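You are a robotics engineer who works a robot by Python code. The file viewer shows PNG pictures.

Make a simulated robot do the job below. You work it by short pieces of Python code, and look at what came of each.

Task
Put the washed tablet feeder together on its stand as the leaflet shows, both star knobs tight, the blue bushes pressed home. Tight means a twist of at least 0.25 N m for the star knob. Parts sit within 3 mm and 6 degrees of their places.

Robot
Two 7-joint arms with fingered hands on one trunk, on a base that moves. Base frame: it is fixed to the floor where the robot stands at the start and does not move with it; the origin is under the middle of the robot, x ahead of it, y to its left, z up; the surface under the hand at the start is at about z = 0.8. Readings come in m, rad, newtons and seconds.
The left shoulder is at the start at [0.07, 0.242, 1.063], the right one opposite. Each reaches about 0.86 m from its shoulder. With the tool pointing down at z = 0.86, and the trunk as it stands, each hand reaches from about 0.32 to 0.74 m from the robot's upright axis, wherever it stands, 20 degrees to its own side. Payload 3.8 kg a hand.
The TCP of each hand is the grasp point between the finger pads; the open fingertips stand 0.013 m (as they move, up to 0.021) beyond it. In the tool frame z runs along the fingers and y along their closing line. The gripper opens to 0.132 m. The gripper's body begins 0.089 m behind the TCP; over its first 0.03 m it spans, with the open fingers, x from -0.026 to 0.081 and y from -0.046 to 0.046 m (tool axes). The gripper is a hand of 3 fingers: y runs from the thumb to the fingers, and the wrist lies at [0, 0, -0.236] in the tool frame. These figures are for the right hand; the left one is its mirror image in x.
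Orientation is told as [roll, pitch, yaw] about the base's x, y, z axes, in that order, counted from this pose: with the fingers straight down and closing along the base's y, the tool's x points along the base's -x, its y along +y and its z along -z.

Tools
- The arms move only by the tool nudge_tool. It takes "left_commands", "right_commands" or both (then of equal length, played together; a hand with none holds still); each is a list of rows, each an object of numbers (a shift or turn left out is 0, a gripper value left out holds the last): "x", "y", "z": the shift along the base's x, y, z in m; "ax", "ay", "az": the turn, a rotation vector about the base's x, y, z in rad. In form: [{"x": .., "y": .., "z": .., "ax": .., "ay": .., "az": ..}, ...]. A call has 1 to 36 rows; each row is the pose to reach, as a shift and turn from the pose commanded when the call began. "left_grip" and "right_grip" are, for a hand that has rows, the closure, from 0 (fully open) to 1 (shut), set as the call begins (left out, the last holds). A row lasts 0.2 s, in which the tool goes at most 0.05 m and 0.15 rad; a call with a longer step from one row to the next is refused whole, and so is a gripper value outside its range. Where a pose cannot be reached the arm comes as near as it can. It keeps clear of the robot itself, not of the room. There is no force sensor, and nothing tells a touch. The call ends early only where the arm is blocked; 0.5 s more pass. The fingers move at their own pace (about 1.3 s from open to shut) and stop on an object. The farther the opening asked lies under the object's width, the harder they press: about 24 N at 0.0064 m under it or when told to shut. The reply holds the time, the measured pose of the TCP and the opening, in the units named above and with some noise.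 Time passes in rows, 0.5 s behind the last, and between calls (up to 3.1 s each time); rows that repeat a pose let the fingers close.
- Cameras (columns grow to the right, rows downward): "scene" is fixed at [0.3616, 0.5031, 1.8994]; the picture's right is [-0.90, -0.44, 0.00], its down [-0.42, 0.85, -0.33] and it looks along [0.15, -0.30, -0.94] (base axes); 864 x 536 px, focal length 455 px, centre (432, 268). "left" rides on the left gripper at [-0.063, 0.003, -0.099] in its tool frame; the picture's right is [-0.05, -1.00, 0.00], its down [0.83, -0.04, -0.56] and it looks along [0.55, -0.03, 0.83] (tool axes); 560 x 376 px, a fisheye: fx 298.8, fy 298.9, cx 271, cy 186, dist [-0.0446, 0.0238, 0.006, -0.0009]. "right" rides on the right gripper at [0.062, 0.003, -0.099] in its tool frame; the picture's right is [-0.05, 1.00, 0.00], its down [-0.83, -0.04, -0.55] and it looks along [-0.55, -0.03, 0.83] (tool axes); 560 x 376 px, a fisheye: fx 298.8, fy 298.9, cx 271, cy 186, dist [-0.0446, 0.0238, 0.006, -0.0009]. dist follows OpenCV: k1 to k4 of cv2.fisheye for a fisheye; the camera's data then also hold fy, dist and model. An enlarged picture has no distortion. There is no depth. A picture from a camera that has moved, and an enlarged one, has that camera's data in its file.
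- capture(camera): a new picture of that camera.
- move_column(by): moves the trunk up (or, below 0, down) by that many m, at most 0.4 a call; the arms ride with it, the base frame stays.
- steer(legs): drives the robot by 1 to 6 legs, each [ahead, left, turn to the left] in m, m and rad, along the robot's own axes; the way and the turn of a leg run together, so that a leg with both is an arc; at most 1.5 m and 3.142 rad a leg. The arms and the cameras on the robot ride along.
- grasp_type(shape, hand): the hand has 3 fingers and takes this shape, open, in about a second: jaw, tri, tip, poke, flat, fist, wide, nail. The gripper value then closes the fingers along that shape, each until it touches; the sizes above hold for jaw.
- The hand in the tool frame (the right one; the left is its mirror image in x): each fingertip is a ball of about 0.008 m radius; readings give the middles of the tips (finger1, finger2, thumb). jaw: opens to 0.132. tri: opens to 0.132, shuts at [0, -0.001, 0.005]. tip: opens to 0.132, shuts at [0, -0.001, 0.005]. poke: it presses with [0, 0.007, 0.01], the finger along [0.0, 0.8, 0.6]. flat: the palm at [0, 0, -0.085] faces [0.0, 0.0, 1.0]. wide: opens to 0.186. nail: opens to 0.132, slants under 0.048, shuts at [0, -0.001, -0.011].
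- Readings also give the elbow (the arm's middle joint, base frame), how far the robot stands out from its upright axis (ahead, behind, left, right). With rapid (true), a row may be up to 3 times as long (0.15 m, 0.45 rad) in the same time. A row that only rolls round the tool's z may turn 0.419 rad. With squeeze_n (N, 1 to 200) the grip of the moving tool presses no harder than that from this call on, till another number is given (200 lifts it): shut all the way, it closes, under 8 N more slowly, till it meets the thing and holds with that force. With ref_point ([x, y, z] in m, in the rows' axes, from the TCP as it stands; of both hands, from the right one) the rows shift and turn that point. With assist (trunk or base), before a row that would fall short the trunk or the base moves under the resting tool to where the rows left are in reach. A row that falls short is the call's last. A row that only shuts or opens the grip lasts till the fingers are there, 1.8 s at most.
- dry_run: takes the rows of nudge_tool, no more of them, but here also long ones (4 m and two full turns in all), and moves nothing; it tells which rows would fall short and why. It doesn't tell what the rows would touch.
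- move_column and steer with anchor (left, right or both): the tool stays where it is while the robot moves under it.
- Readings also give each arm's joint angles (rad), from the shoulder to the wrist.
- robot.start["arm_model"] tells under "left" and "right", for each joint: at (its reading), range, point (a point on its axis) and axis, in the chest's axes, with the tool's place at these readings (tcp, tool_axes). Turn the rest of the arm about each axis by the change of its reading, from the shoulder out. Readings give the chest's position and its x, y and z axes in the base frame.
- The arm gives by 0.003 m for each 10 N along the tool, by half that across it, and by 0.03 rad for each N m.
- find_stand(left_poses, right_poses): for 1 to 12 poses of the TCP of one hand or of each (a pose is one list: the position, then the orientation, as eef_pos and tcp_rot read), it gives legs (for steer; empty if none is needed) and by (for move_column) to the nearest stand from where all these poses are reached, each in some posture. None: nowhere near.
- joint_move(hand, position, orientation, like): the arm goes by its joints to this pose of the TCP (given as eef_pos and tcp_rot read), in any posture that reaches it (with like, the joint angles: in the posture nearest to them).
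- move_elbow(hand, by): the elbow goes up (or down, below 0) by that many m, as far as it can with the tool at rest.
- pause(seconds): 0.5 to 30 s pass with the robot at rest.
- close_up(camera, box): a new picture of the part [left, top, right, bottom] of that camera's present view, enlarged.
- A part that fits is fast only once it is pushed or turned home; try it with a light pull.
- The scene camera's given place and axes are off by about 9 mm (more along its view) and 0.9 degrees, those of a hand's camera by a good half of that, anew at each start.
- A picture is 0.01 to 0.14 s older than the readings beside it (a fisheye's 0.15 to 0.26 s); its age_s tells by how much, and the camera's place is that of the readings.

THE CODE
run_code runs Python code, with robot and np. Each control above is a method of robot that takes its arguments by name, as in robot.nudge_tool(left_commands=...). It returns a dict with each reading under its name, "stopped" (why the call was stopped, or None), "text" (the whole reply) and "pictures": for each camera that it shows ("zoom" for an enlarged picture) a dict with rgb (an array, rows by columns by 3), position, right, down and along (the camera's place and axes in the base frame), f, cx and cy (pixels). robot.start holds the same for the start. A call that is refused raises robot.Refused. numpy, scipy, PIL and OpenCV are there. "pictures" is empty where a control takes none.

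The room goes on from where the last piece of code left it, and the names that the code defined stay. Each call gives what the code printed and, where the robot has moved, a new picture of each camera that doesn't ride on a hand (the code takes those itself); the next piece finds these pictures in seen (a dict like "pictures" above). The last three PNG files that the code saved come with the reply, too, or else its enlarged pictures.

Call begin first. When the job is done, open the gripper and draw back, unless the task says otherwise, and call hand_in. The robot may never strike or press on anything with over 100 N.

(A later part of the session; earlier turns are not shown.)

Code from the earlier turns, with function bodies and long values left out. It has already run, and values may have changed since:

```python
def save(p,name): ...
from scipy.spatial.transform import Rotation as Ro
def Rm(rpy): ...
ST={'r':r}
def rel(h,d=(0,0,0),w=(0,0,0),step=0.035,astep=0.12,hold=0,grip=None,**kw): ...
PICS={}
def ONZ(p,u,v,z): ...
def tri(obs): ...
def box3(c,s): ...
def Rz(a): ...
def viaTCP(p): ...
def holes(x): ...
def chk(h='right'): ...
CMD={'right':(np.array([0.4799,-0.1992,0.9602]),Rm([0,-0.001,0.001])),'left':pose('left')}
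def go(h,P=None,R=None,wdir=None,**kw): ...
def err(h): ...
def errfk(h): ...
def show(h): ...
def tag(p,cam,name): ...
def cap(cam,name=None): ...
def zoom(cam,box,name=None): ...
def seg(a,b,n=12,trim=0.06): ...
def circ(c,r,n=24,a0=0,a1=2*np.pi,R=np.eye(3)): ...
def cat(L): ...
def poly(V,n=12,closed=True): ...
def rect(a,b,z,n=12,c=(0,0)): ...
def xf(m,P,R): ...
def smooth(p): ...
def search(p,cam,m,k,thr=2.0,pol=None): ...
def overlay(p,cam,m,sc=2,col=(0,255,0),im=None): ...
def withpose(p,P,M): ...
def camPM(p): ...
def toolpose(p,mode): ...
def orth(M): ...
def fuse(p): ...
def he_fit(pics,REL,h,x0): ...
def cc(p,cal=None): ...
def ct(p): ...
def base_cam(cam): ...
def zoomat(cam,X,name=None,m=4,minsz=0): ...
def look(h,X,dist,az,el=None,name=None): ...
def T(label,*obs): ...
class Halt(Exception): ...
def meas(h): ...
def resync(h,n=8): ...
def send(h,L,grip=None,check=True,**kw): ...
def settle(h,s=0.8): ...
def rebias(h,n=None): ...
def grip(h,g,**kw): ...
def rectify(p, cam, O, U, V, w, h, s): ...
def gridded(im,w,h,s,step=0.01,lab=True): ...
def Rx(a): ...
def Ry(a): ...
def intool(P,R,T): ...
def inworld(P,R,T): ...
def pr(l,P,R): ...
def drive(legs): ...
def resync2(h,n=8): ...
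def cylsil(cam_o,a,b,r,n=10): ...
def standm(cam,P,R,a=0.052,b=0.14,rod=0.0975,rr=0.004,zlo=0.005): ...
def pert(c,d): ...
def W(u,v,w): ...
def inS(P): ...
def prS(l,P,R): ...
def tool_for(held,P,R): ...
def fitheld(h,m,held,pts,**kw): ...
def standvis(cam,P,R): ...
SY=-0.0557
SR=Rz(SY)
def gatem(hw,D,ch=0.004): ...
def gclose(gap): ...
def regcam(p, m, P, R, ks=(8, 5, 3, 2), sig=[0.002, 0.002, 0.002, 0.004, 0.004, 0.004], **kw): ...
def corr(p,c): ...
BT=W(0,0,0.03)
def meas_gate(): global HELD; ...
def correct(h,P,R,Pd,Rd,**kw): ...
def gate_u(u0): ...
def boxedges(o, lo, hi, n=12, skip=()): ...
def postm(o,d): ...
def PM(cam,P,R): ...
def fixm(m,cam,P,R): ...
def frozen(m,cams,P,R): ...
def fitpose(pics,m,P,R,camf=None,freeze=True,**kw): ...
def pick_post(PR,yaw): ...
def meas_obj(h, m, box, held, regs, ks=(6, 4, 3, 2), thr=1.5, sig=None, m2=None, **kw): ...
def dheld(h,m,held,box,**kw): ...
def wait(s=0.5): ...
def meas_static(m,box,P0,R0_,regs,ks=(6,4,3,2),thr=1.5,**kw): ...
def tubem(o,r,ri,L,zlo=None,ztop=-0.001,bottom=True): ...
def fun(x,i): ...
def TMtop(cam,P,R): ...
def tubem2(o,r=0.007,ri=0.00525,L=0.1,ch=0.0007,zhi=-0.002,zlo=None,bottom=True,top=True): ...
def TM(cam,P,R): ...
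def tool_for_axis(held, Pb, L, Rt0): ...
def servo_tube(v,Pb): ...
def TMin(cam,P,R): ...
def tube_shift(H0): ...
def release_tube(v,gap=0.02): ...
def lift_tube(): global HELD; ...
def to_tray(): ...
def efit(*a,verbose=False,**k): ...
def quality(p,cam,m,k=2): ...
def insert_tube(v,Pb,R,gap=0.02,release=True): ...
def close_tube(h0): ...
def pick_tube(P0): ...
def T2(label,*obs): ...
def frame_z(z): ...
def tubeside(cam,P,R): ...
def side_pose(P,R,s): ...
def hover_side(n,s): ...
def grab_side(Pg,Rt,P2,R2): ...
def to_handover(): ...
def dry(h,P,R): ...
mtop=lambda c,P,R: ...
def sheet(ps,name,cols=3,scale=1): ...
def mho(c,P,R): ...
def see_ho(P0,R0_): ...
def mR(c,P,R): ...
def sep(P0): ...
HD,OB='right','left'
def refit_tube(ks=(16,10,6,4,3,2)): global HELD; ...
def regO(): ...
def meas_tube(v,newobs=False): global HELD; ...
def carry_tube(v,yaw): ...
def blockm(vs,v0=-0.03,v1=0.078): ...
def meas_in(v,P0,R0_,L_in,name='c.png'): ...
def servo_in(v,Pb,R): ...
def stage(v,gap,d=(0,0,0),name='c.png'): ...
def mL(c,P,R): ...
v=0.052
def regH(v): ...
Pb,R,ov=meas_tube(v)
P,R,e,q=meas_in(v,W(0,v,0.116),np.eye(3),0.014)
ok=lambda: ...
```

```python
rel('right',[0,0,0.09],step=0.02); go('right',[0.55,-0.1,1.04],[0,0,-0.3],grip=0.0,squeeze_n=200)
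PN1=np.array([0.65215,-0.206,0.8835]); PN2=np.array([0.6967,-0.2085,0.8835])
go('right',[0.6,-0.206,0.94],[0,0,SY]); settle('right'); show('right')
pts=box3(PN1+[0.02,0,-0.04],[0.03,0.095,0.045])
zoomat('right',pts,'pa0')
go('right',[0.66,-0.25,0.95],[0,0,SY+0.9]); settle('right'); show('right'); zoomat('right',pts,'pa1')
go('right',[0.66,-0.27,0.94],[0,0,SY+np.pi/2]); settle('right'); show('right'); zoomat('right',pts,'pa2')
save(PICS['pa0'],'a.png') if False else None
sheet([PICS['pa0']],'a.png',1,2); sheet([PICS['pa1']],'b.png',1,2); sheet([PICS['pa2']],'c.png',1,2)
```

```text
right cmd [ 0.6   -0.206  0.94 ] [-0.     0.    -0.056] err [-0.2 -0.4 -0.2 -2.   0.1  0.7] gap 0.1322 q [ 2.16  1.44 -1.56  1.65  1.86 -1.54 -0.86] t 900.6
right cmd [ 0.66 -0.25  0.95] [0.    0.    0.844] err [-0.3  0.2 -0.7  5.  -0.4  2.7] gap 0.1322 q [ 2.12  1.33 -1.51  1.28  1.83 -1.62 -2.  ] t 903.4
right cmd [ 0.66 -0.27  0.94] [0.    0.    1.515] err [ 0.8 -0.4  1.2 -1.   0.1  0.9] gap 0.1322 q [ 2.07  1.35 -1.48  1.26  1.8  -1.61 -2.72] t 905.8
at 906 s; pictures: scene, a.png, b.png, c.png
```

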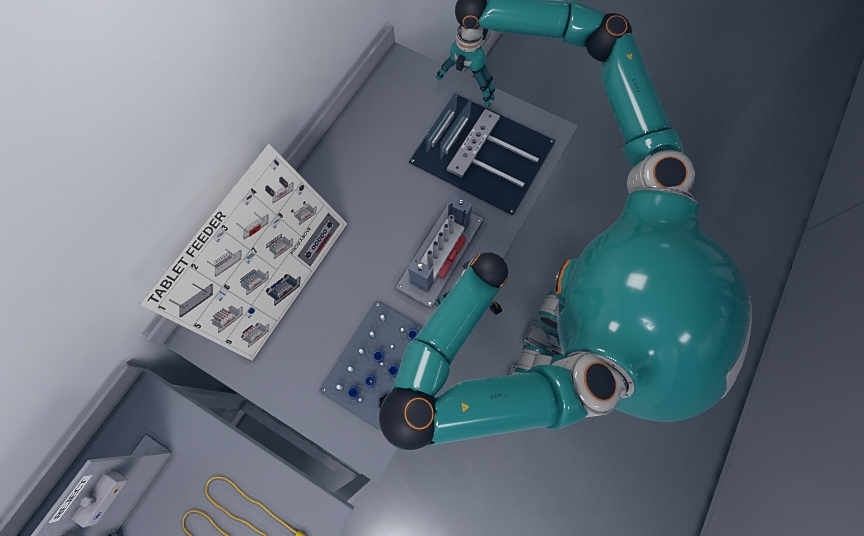

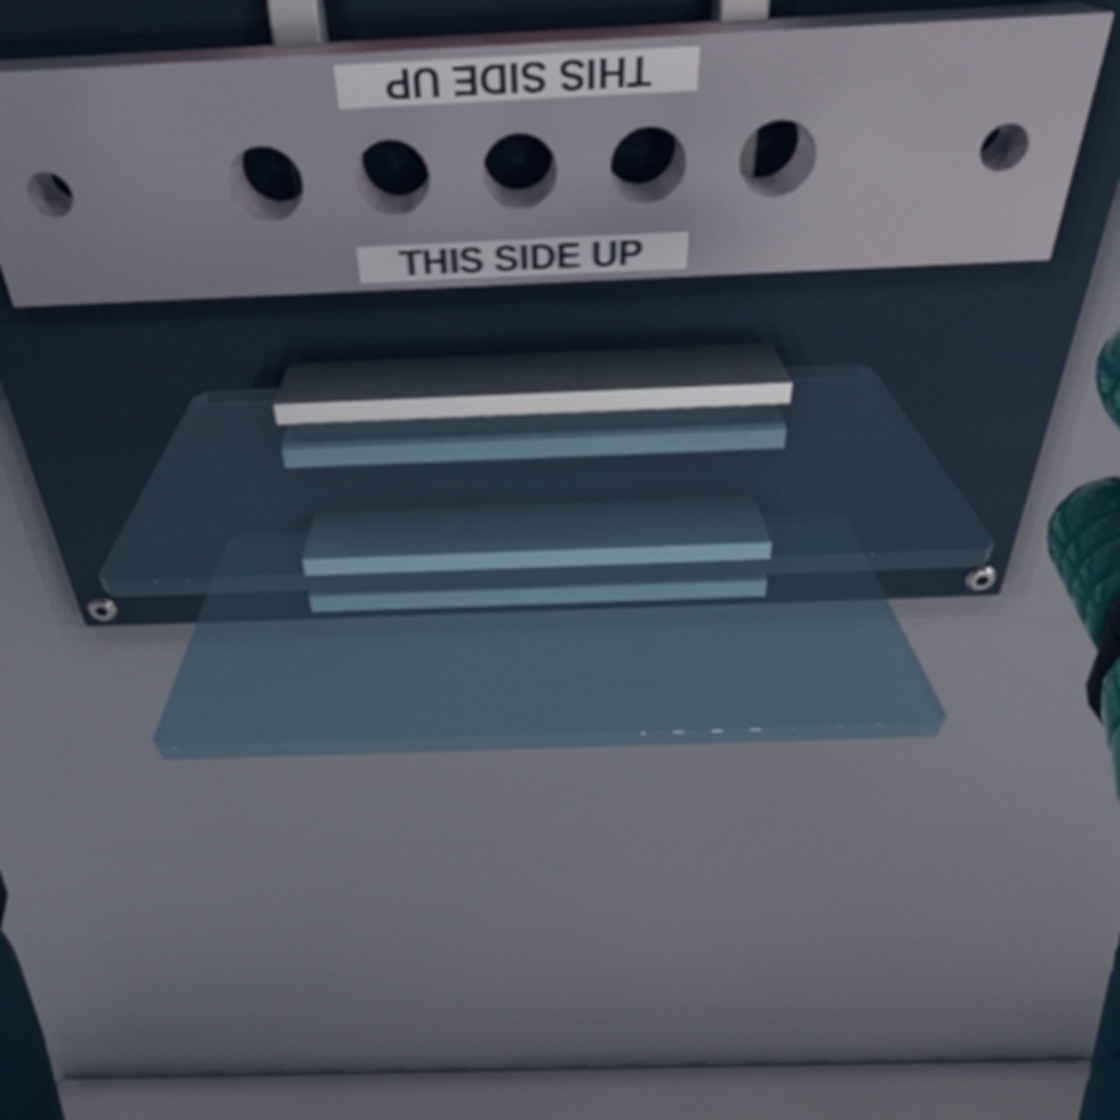

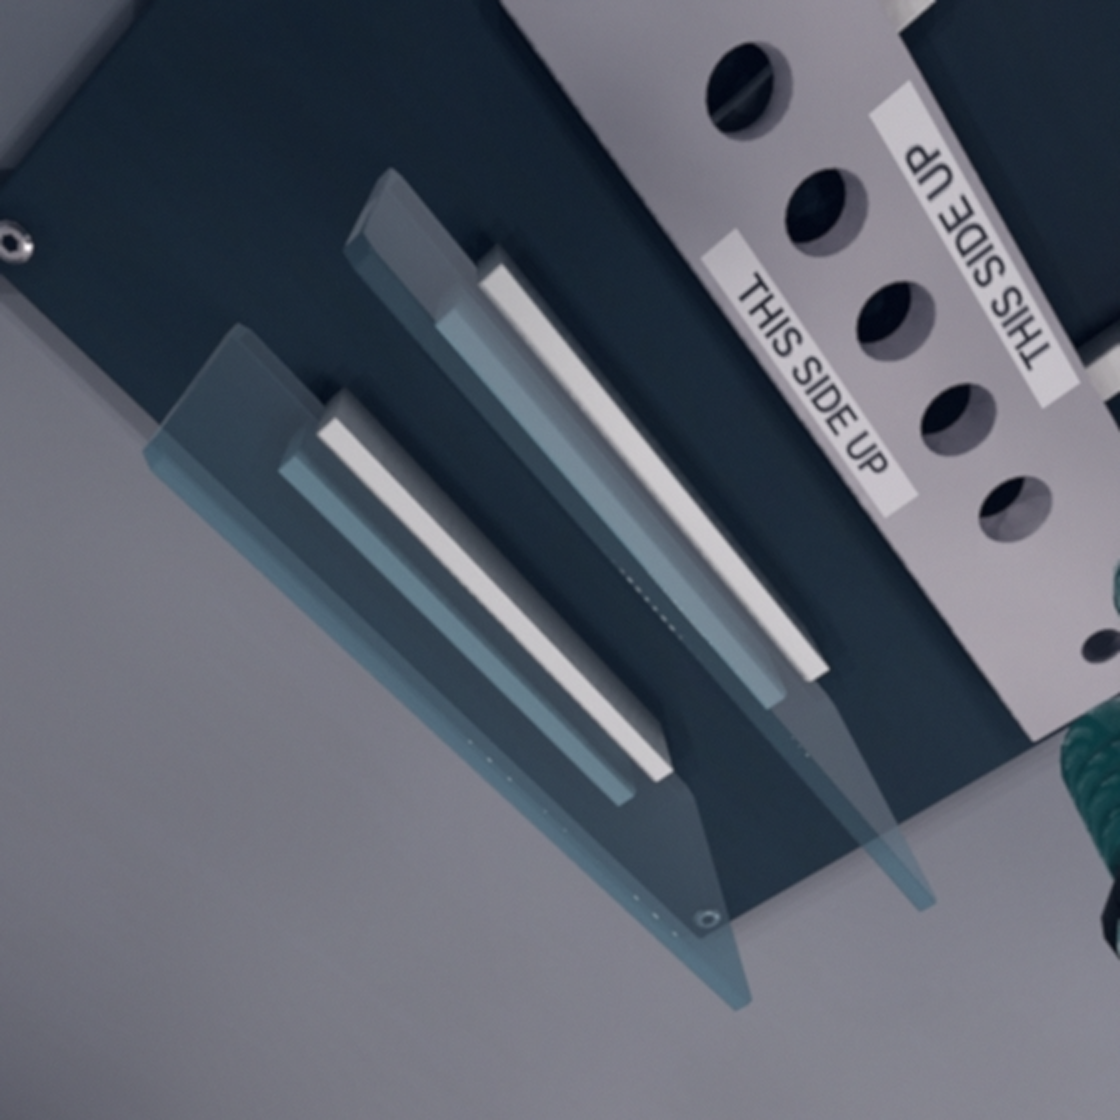

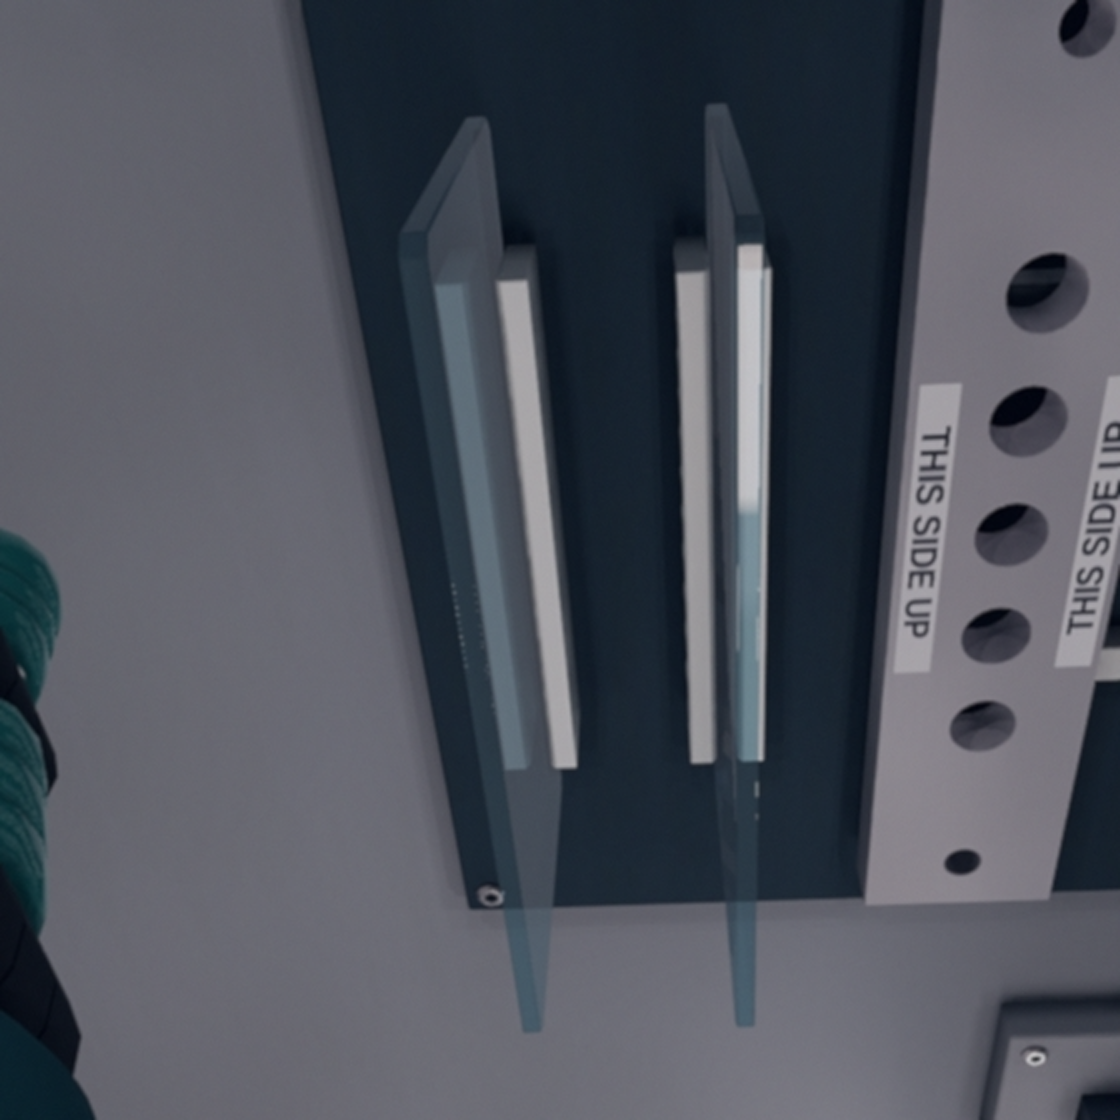

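```python
def boxsil(o,t,L,H,crease=False,trim=0.004,ny=24,nz=12,mask=None):
    lo=np.array([-t/2,-L/2,-H]); hi=np.array([t/2,L/2,0]); out=[]
    for ax,n in ((1,ny),(2,nz)):
        i,j=[k for k in range(3) if k!=ax]
        for si in(0,1):
            for sj in(0,1):
                a=np.zeros(3); a[i]=(lo,hi)[si][i]; a[j]=(lo,hi)[sj][j]; b=a.copy(); a[ax]=lo[ax]+trim; b[ax]=hi[ax]-trim
                fi=(o[i]-a[i])*(2*si-1)>0; fj=(o[j]-a[j])*(2*sj-1)>0
                if fi!=fj or (crease and fi and fj): out.append((ax,si,sj))
    return out
def boxm(ed,t,L,H,trim=0.005,ny=24,nz=12,mask=None):
    lo=np.array([-t/2,-L/2,-H]); hi=np.array([t/2,L/2,0]); out=[]
    for ax,si,sj in ed:
        i,j=[k for k in range(3) if k!=ax]; a=np.zeros(3); a[i]=(lo,hi)[si][i]; a[j]=(lo,hi)[sj][j]; b=a.copy(); a[ax]=lo[ax]+trim; b[ax]=hi[ax]-trim
        if ax==1 and sj==0 and mask=='rack': out+=[seg(a,a+(b-a)*0.1,4,0),seg(b,b+(a-b)*0.1,4,0)]
        else: out.append(seg(a,b,ny if ax==1 else nz,0))
    return cat(out)
ps=[PICS[k] for k in('pa0','pa1','pa2')]; cams=[cc(p) for p in ps]; PANE={}
for nm,P0 in(('1',PN1),('2',PN2)):
    ed=[boxsil(SR.T@(c['position']-P0),0.004,0.172,0.078) for c in cams]
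    def fun(x,i): return cams[i],xf(boxm(ed[i],0.004+x[6],0.172+x[7],0.078+x[8],mask='rack'),P0+x[:3],Ro.from_rotvec(x[3:6]).as_matrix()@SR)
    x=efit(ps,fun,np.zeros(9),ks=(10,8,5,3,2,2),thr=1.0,verbose=True); print(x*1000); PANE[nm]=(P0+x[:3],Ro.from_rotvec(x[3:6]).as_matrix()@SR)
    sheet([overlay(p,*fun(x,i),sc=1.5) for i,p in enumerate(ps)],'ab'[int(nm)-1]+'.png',2,1)
```

```text
efit used [46, 53, 51] of 56 med 0.13
[-0.9955 -0.4745  3.1966 -1.0505 -3.4563 -1.1327 -0.3147 -1.1297  4.4045]
efit used [53, 56, 52] of 56 med 0.25
[-0.3032 -0.5137  1.3525 -3.3292  6.9796 -2.085  -0.738  -1.327   1.473 ]
at 906 s; pictures: a.png, b.png
```

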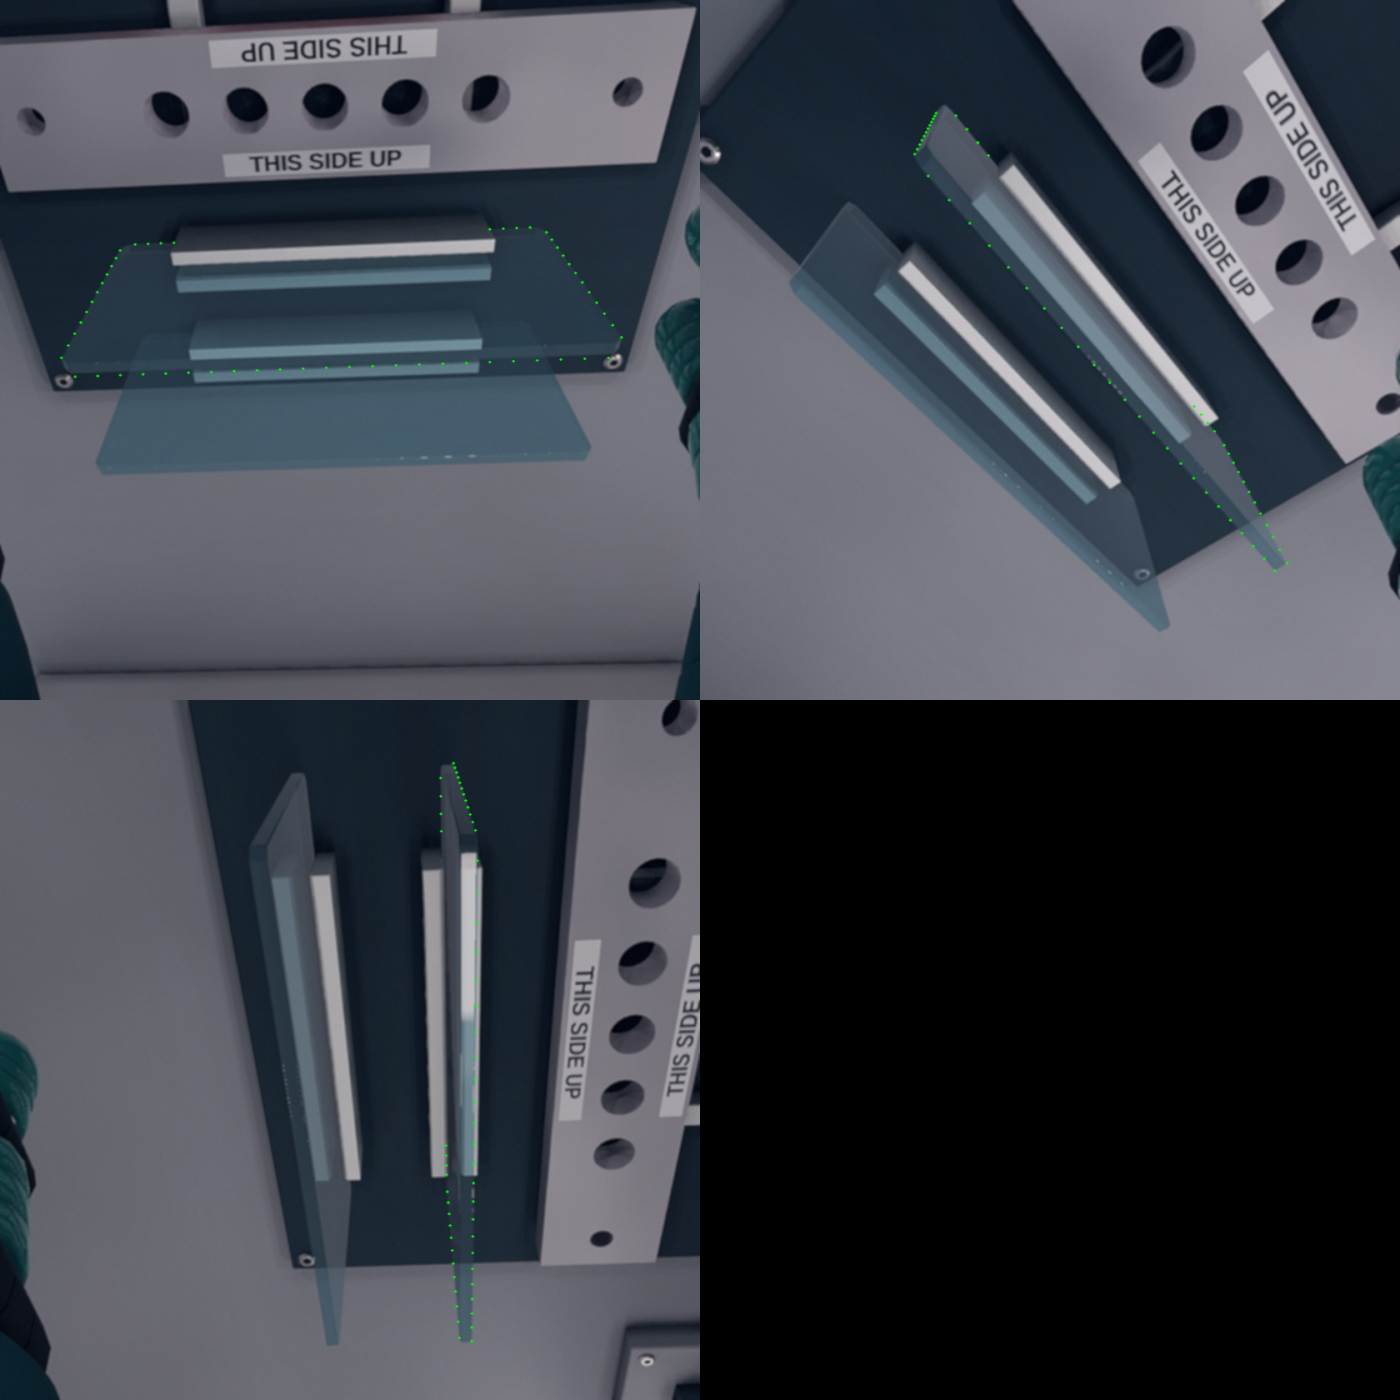

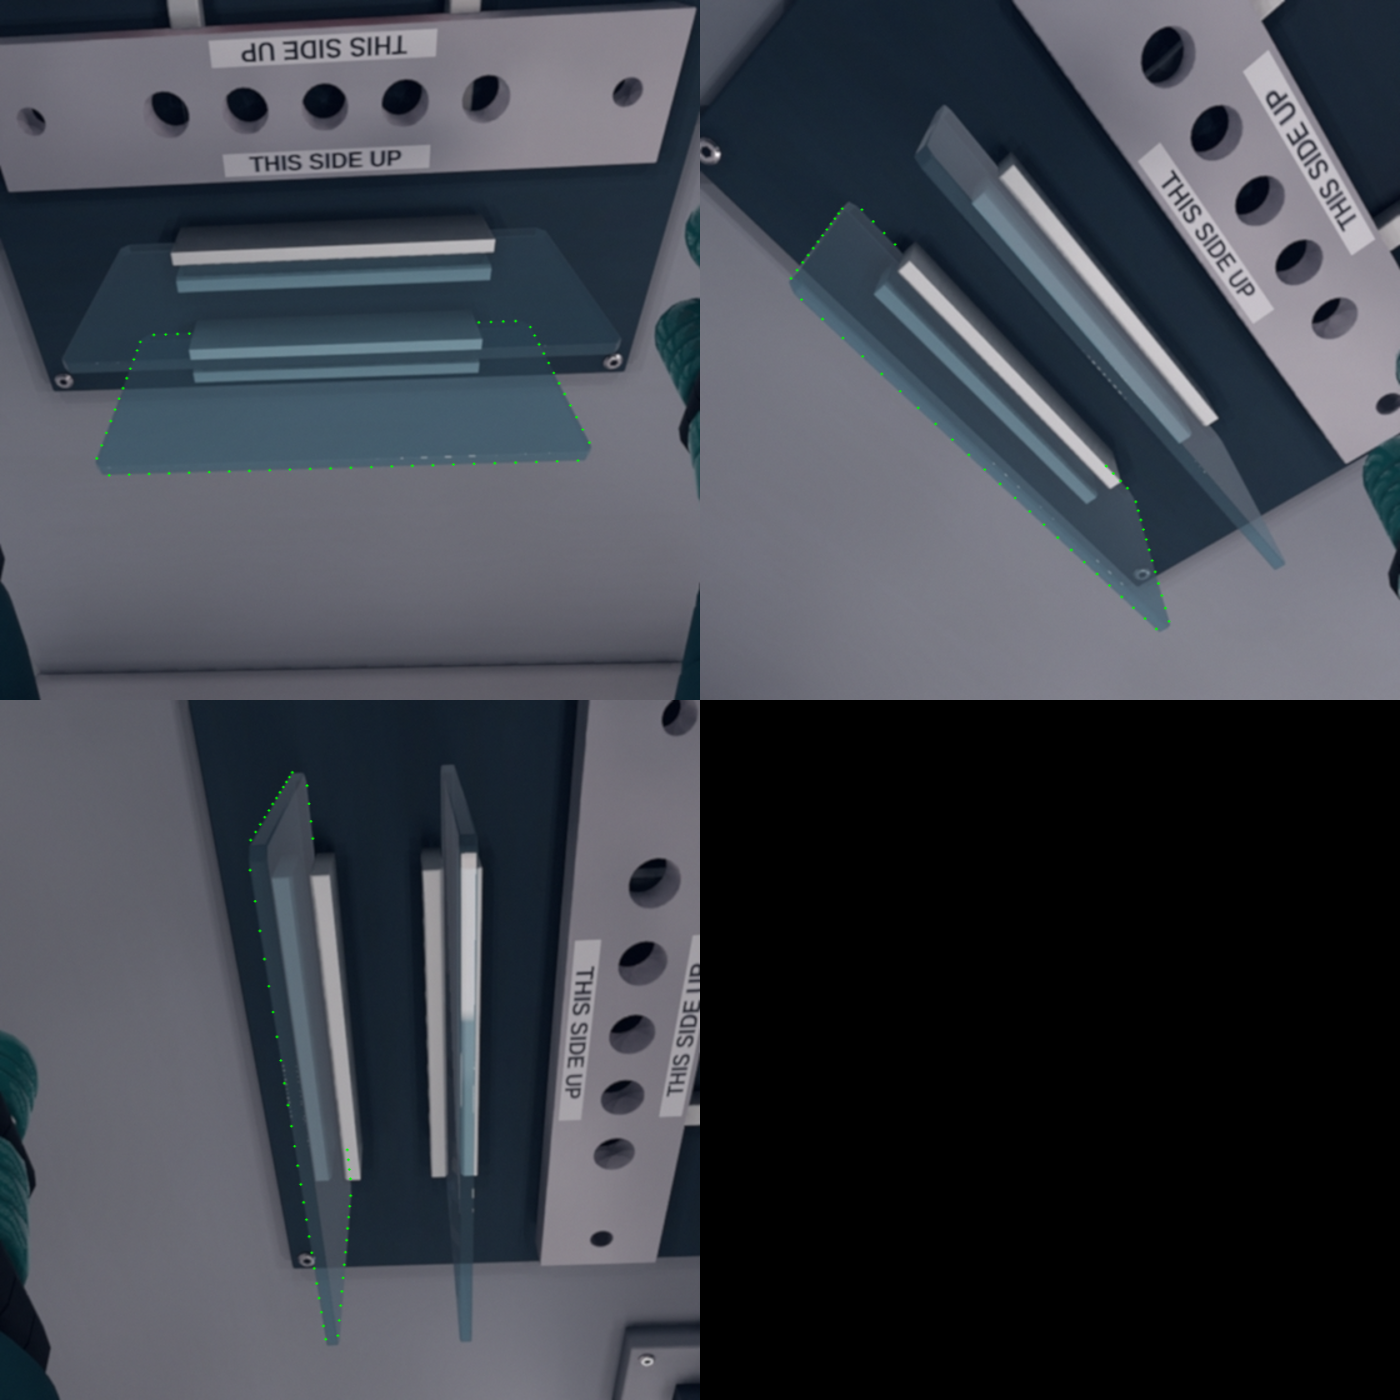

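```python
PANE['1']=(np.array([0.6514,-0.2065,0.8845]),Rz(SY-0.001)); PANE['2']=(np.array([0.6964,-0.209,0.8845]),Rz(SY-0.002))
PT,PL,PH=0.0037,0.171,0.079
go('left',CMD['left'][0]+[0,0,0.12]); go('left',W(-0.018,0.13,0.2),[0,0,SY+np.pi/2]); go('left',W(-0.018,0.11,0.14),step=0.02); settle('left'); show('left')
def pane_grasp(P,R,s,tilt=0.08):
    Rt=R@Rm([0,0,np.pi/2])@Rx(-tilt); print('pane up in tool',Rt.T@R[:,2])
    return P+R@[0,s,-0.0065]-Rt@[0,-0.0005,0.0038],Rt
Pg,Rt=pane_grasp(*PANE['1'],-0.039)
go('right',Pg+[0,0,0.04],Rt,grip=gclose(0.02)); settle('right'); show('right')
sheet([cap('left'),cap('right')],'a.png',2,1.5)
```

```text
left cmd [0.5196 0.2421 0.9536] [0.    0.    1.515] err [ 0.4 -0.2  0.1 -0.9  2.1 -0.1] gap 0.1314 q [ 2.23  1.17 -1.43  1.96 -1.24  1.54  1.21] t 911.6
pane up in tool [ 0.      0.0799 -0.9968]
right cmd [ 0.649  -0.2454  0.9218] [ 0.08  -0.     1.514] err [-0.3  0.7  0.7 -1.3 -4.9  1.9] gap 0.0551 q [ 2.04  1.3  -1.48  1.27  1.83 -1.64 -2.66] t 913.1
at 913 s; pictures: scene, a.png
```

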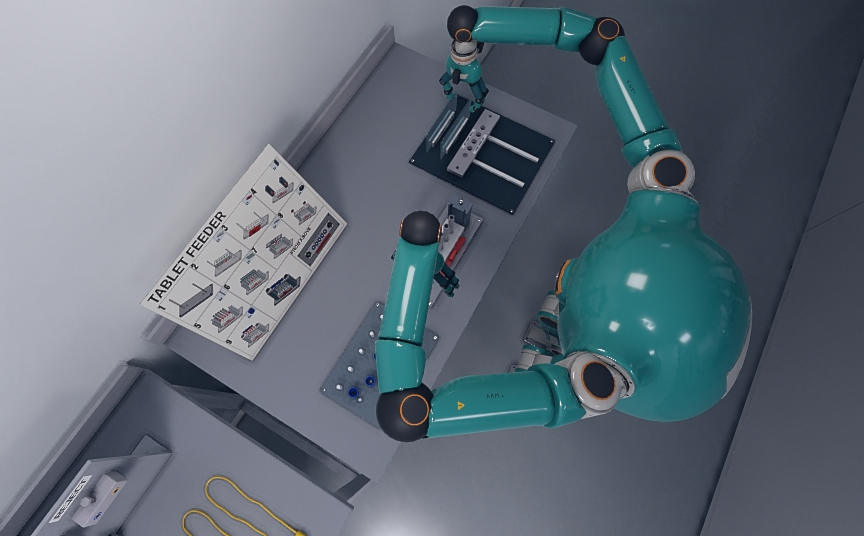

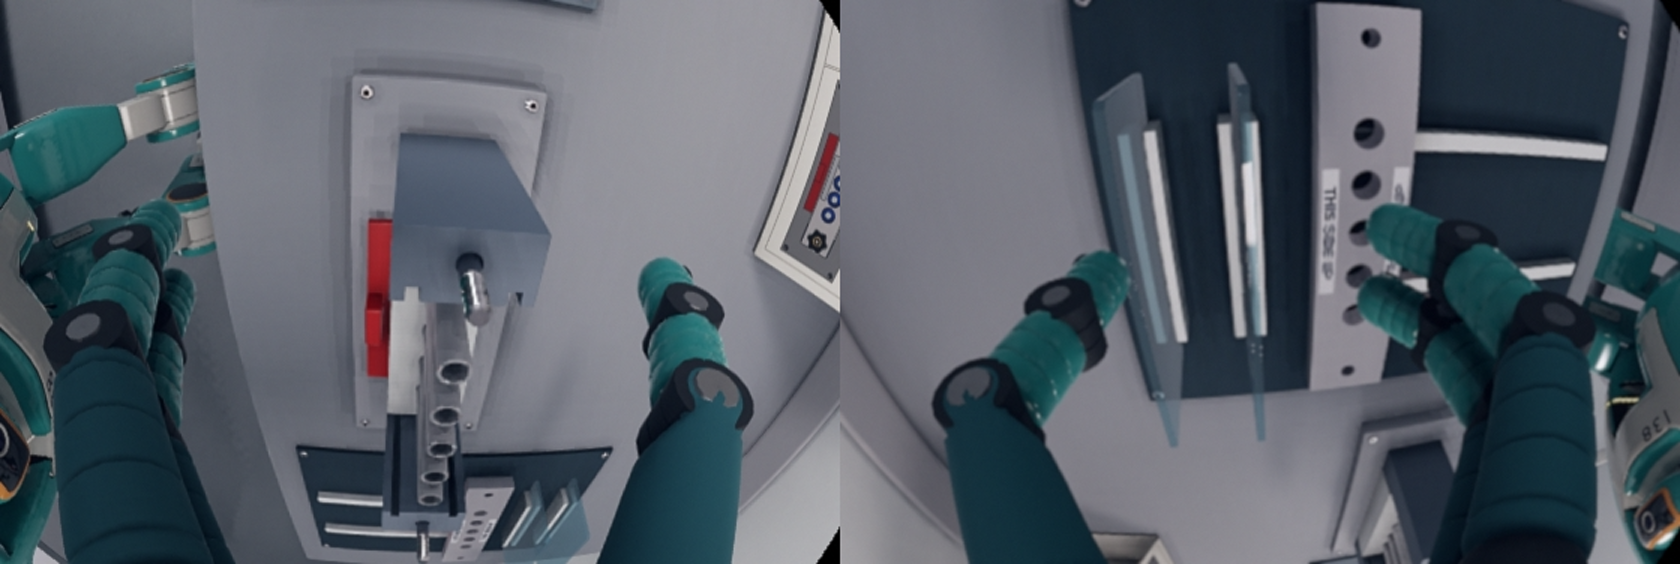

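```python
wait(1.0); print(ST['r']['right_finger_gap'],ST['r']['right_fingertips'])
print(grip('right',gclose(0.02),squeeze_n=200)); wait(0.5); print(ST['r']['right_finger_gap'])
```

```text
0.0198 [[0.0128, 0.0173, 0.0052], [-0.0116, 0.0176, 0.0053], [-0.0001, -0.0184, 0.0035]]
(0.0203, array([[ 0.0113,  0.0183,  0.0048],
       [-0.0116,  0.0176,  0.0053],
       [-0.0001, -0.0184,  0.0035]]))
0.0203
at 915 s; pictures: scene
```

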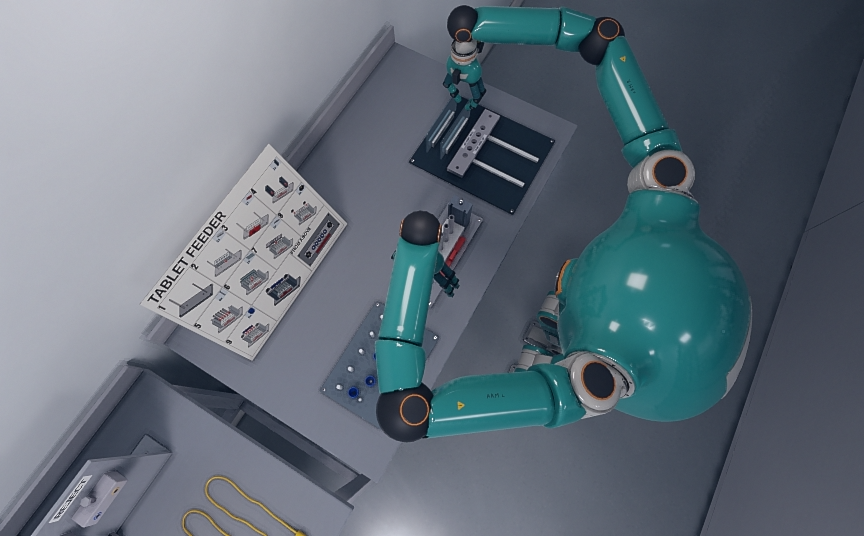

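```python
grip('right',gclose(0.014))
go('right',Pg,Rt,step=0.008); settle('right'); show('right')
PBX=box3([0,0,-PH/2],[0.004,PL/2+0.002,PH/2+0.002])
def near_end(o):  # edges of the -v end face and the near part of the top face
    return cat([seg([s*PT/2,-PL/2,-PH+0.004],[s*PT/2,-PL/2,-0.004],14,0) for s in(1,-1)]+[seg([s*PT/2,-PL/2+0.004,0],[s*PT/2,-PL/2+0.03,0],12,0) for s in(1,-1)])
P,R=PANE['1']; p=zoomat('right',box3([0,-0.055,-PH/2],[0.01,0.035,PH/2])@R.T+P)
print(intool(P,R,fuse(p))[0]*1000)
sheet([overlay(p,cc(p),xf(near_end(0),P,R),sc=1.5),cap('right')],'a.png',2)
```

```text
right cmd [ 0.649  -0.2454  0.8818] [ 0.08  -0.     1.514] err [-1.  -0.5  1.  -0.2 -4.  -1.1] gap 0.0141 q [ 1.97  1.29 -1.5   1.3   1.82 -1.55 -2.66] t 918.5
[-39.2987  -0.3464  -2.193 ]
at 919 s; pictures: scene, a.png
```

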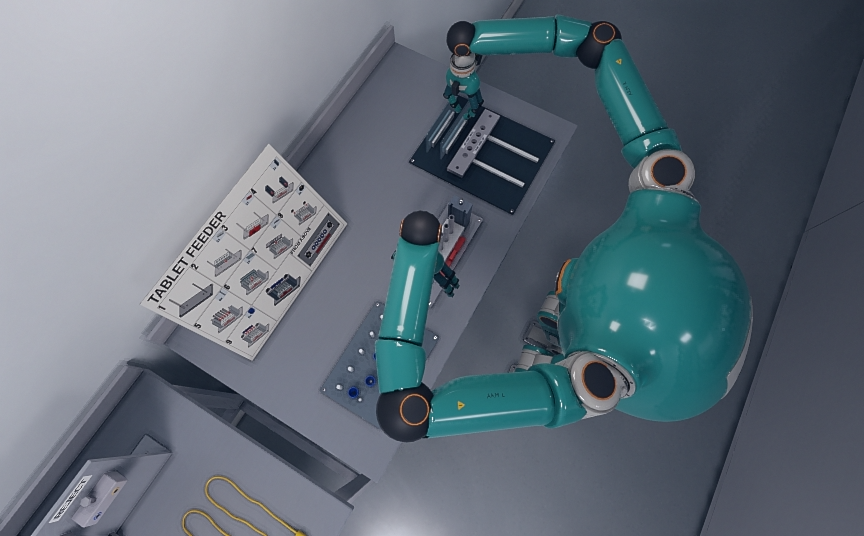

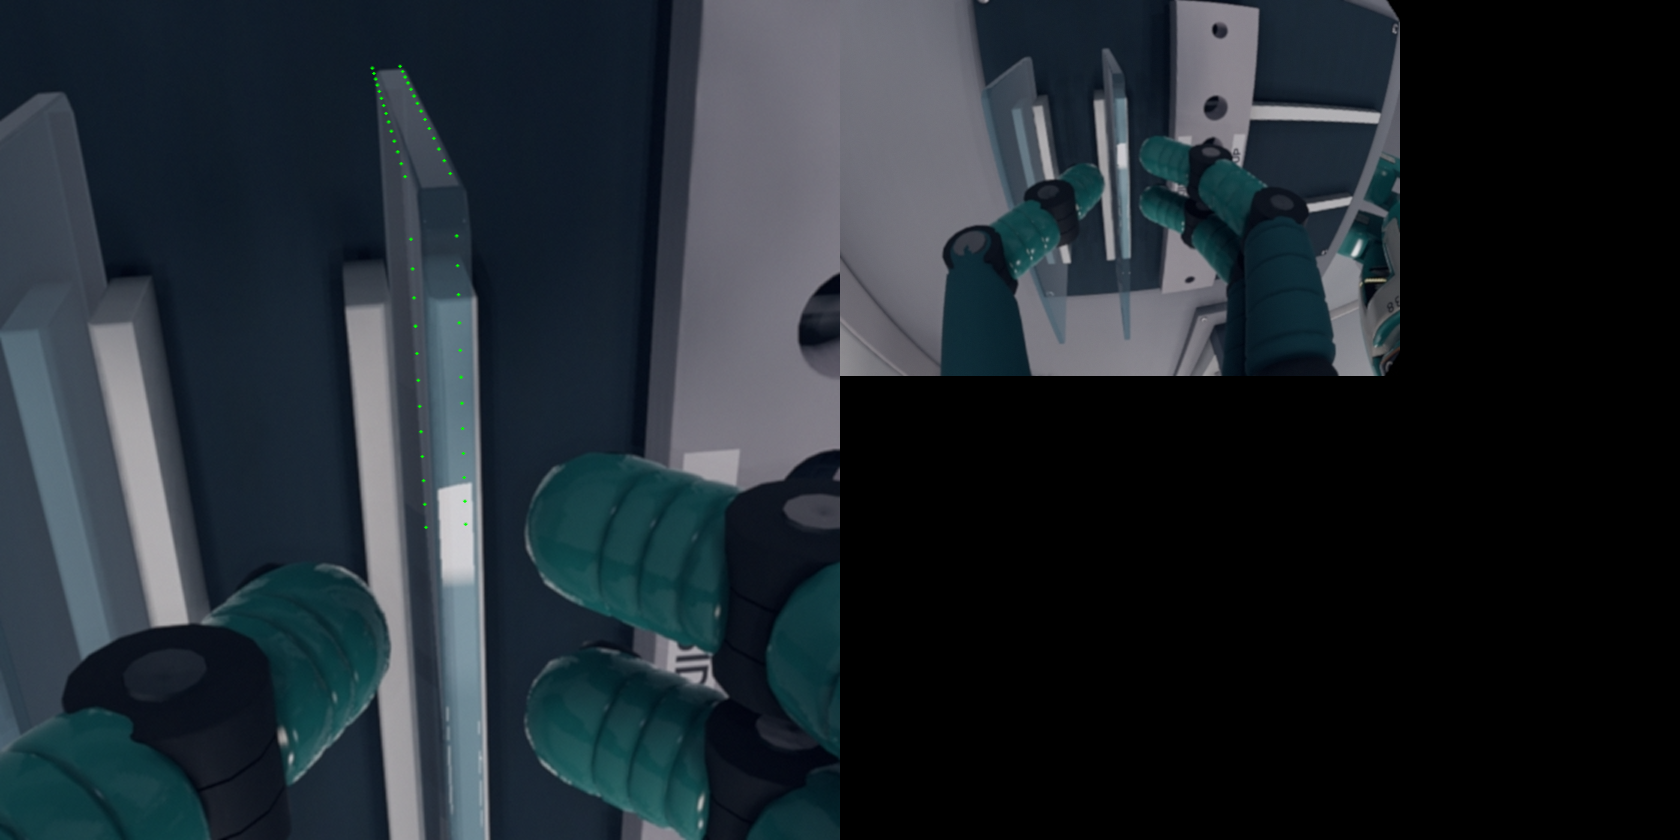

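```python
rel('right',CMD['right'][1]@[0,0.0008,0]+[0,0,-0.0005]); 
print(grip('right',gclose(0.008))[0]); print(grip('right',1.0)); wait(0.8); print(ST['r']['right_finger_gap'],np.ravel(ST['r']['right_fingertips']))
p=zoomat('right',box3([0,-0.055,-PH/2],[0.01,0.035,PH/2])@R.T+P); HP=intool(P-[0.0009,0,0],R,fuse(p)); o1=overlay(p,ct(p),xf(near_end(0),*HP),sc=1.5)
rel('right',[0,0,0.03],step=0.005); settle('right'); show('right')
Pw,Rw=inworld(*HP,CMD['right']); p=zoomat('right',box3([0,-0.055,-PH/2],[0.01,0.035,PH/2])@Rw.T+Pw); o2=overlay(p,ct(p),xf(near_end(0),*HP),sc=1.5)
sheet([o1,o2],'a.png',2)
```

```text
0.0066
(0.0067, array([[ 0.0122,  0.0075,  0.0041],
       [-0.012 ,  0.0078,  0.0044],
       [ 0.0001, -0.0068,  0.0015]]))
0.0063 [ 0.0122  0.0075  0.0041 -0.012   0.0078  0.0044  0.0001 -0.0068  0.0015]
right cmd [ 0.6482 -0.2454  0.9114] [ 0.08  -0.     1.514] err [ 0.1 -0.2  1.6 -0.3 -5.   1.9] gap 0.0061 q [ 2.01  1.3  -1.48  1.28  1.83 -1.61 -2.66] t 924.3
at 924 s; pictures: scene, a.png
```

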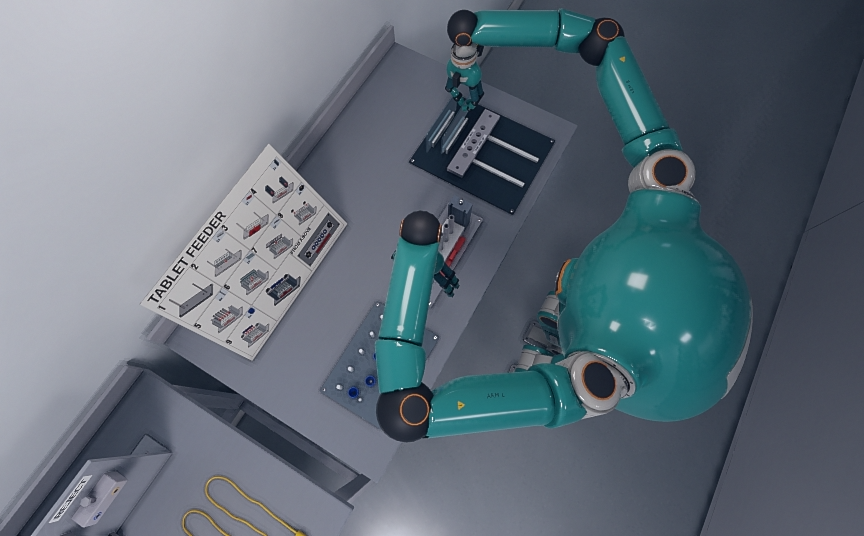

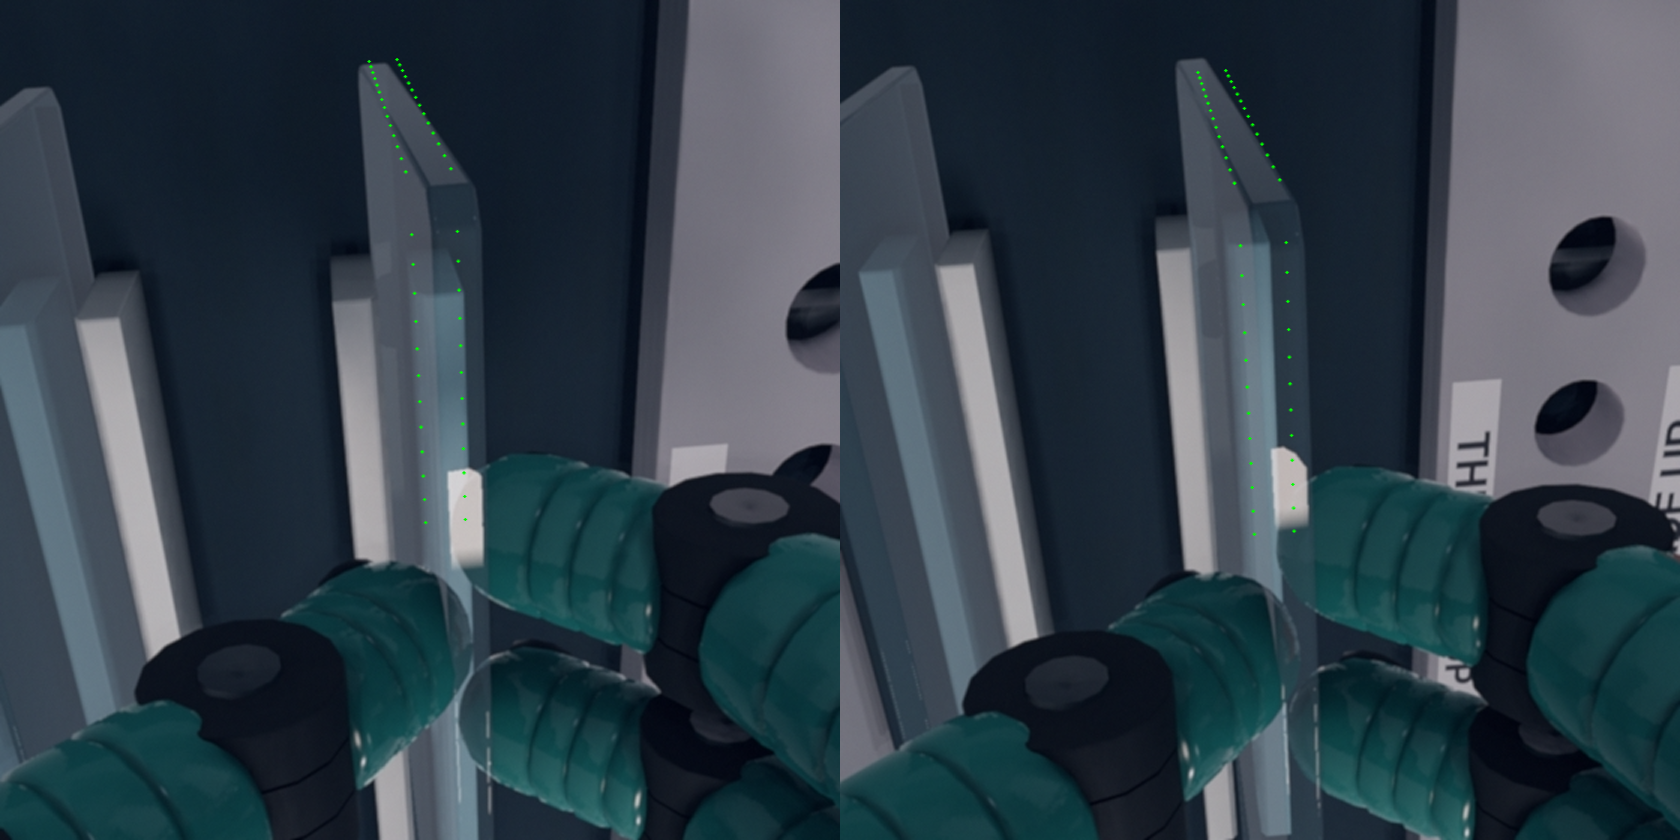

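```python
HP=(HP[0]+[0,0.0015,0],Rx(0.055)@HP[1]); print(HP[1][:,2])
rel('right',[0,0,0.06],step=0.015)
go('right',*tool_for(HP,W(0.085,-0.03,0.17),SR),step=0.02); settle('right'); show('right')
Pw,Rw=inworld(*HP,CMD['right']); a=zoomat('left',PBX@Rw.T+Pw,m=10); b=zoomat('right',box3([0,-0.055,-PH/2],[0.01,0.035,PH/2])@Rw.T+Pw)
def pm(c,P,R): return boxm(boxsil(R.T@(c['position']-P),PT,PL,PH),PT,PL,PH)
sheet([overlay(a,cc(a),xf(pm(cc(a),Pw,Rw),Pw,Rw),sc=1.5),overlay(b,cc(b),xf(near_end(0),Pw,Rw),sc=1.5)],'a.png',2)
```

```text
[-0.0012  0.1316 -0.9913]
right cmd [0.6138 0.0569 0.981 ] [ 0.132 -0.001  1.517] err [ 0.7 -0.7  0.4  4.8 -0.3 -0.7] gap 0.006 q [ 2.3   0.76 -1.47  1.24  2.01 -1.7  -2.1 ] t 930.1
at 930 s; pictures: scene, a.png
```

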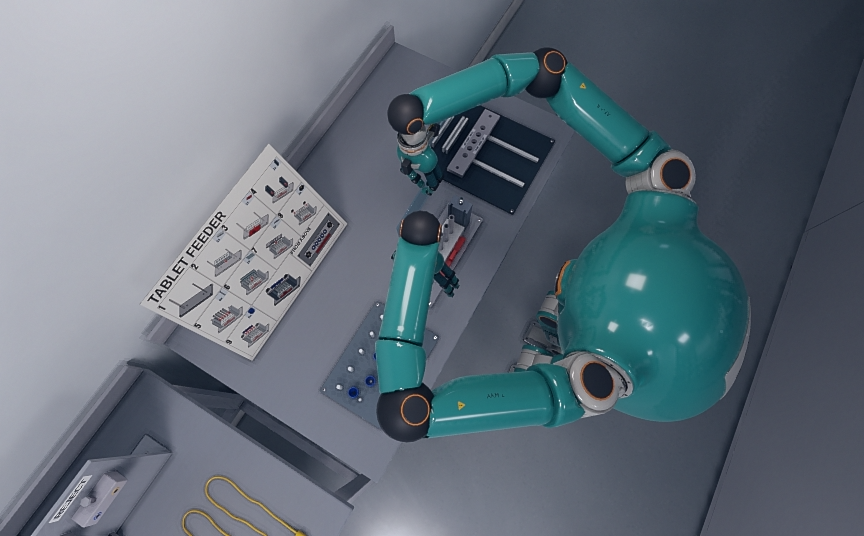

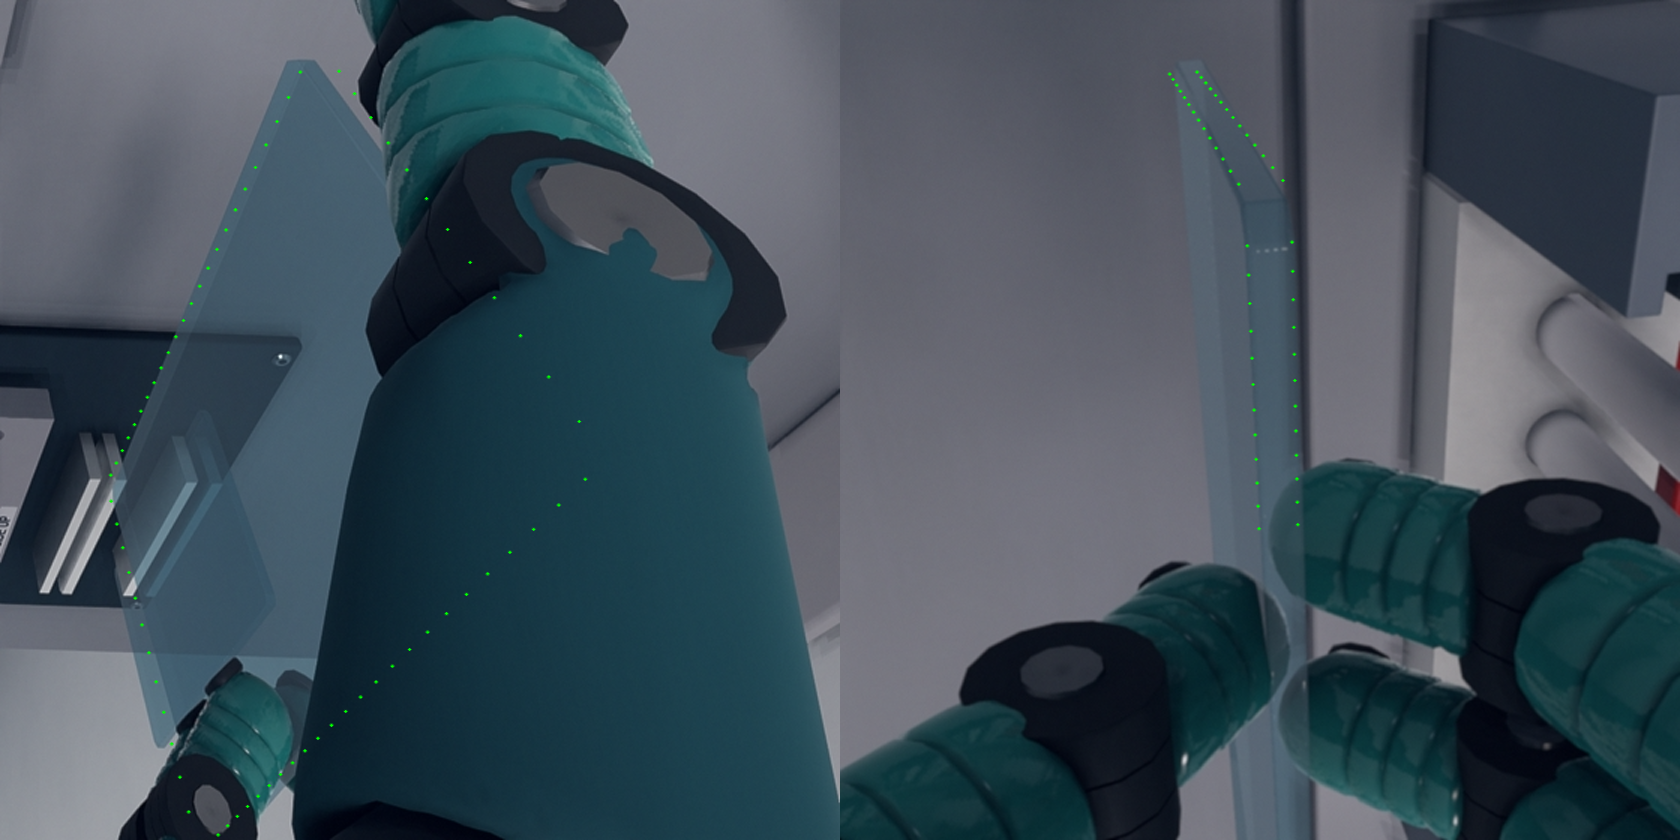

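```python
go('right',*tool_for(HP,W(0.085,-0.01,0.21),SR),step=0.015); go('right',*tool_for(HP,W(0.03,-0.005,0.205),SR),step=0.015); settle('right')
def pmR(c,P,R):
    o=R.T@(c['position']-P); s=1 if o[0]>0 else -1; ch=0.0025
    L_=[seg([-s*PT/2,-PL/2,-PH+0.004],[-s*PT/2,-PL/2,-0.004],14,0),seg([-s*PT/2,-PL/2+0.004,0],[-s*PT/2,-PL/2+0.026,0],12,0),seg([-0.001,-PL/2,-PH+ch],[0.001,-PL/2,-PH+ch],4,0),seg([-0.001,-PL/2,-ch],[0.001,-PL/2,-ch],4,0)]
    if abs(o[0])>0.004: L_+=[seg([s*PT/2,-PL/2+0.004,-PH],[s*PT/2,-PL/2+0.06,-PH],14,0)]
    else: L_+=[seg([s*PT/2,-PL/2,-PH+0.004],[s*PT/2,-PL/2,-0.004],14,0),seg([s*PT/2,-PL/2+0.004,0],[s*PT/2,-PL/2+0.026,0],12,0)]
    return cat(L_)
def pmB(c,P,R): return pmR(c,P,R) if c['hand']=='right' else pm(c,P,R)
Pw,Rw=inworld(*HP,CMD['right']); a=zoomat('left',PBX@Rw.T+Pw,m=10); b=zoomat('right',box3([0,-0.055,-PH/2],[0.01,0.035,PH/2])@Rw.T+Pw)
P,R=fitpose([a,b],pmB,Pw,Rw,ks=(20,14,10,6,4,3,2),thr=1.0); print(inS(P)*1000,Ro.from_matrix(SR.T@R).as_rotvec()*1000); sheet(ST['ov'],'a.png',2)
```

```text
[ 29.3039  -3.8841 200.4266] [-52.1655 -19.0675   6.7215]
at 933 s; pictures: scene, a.png
```

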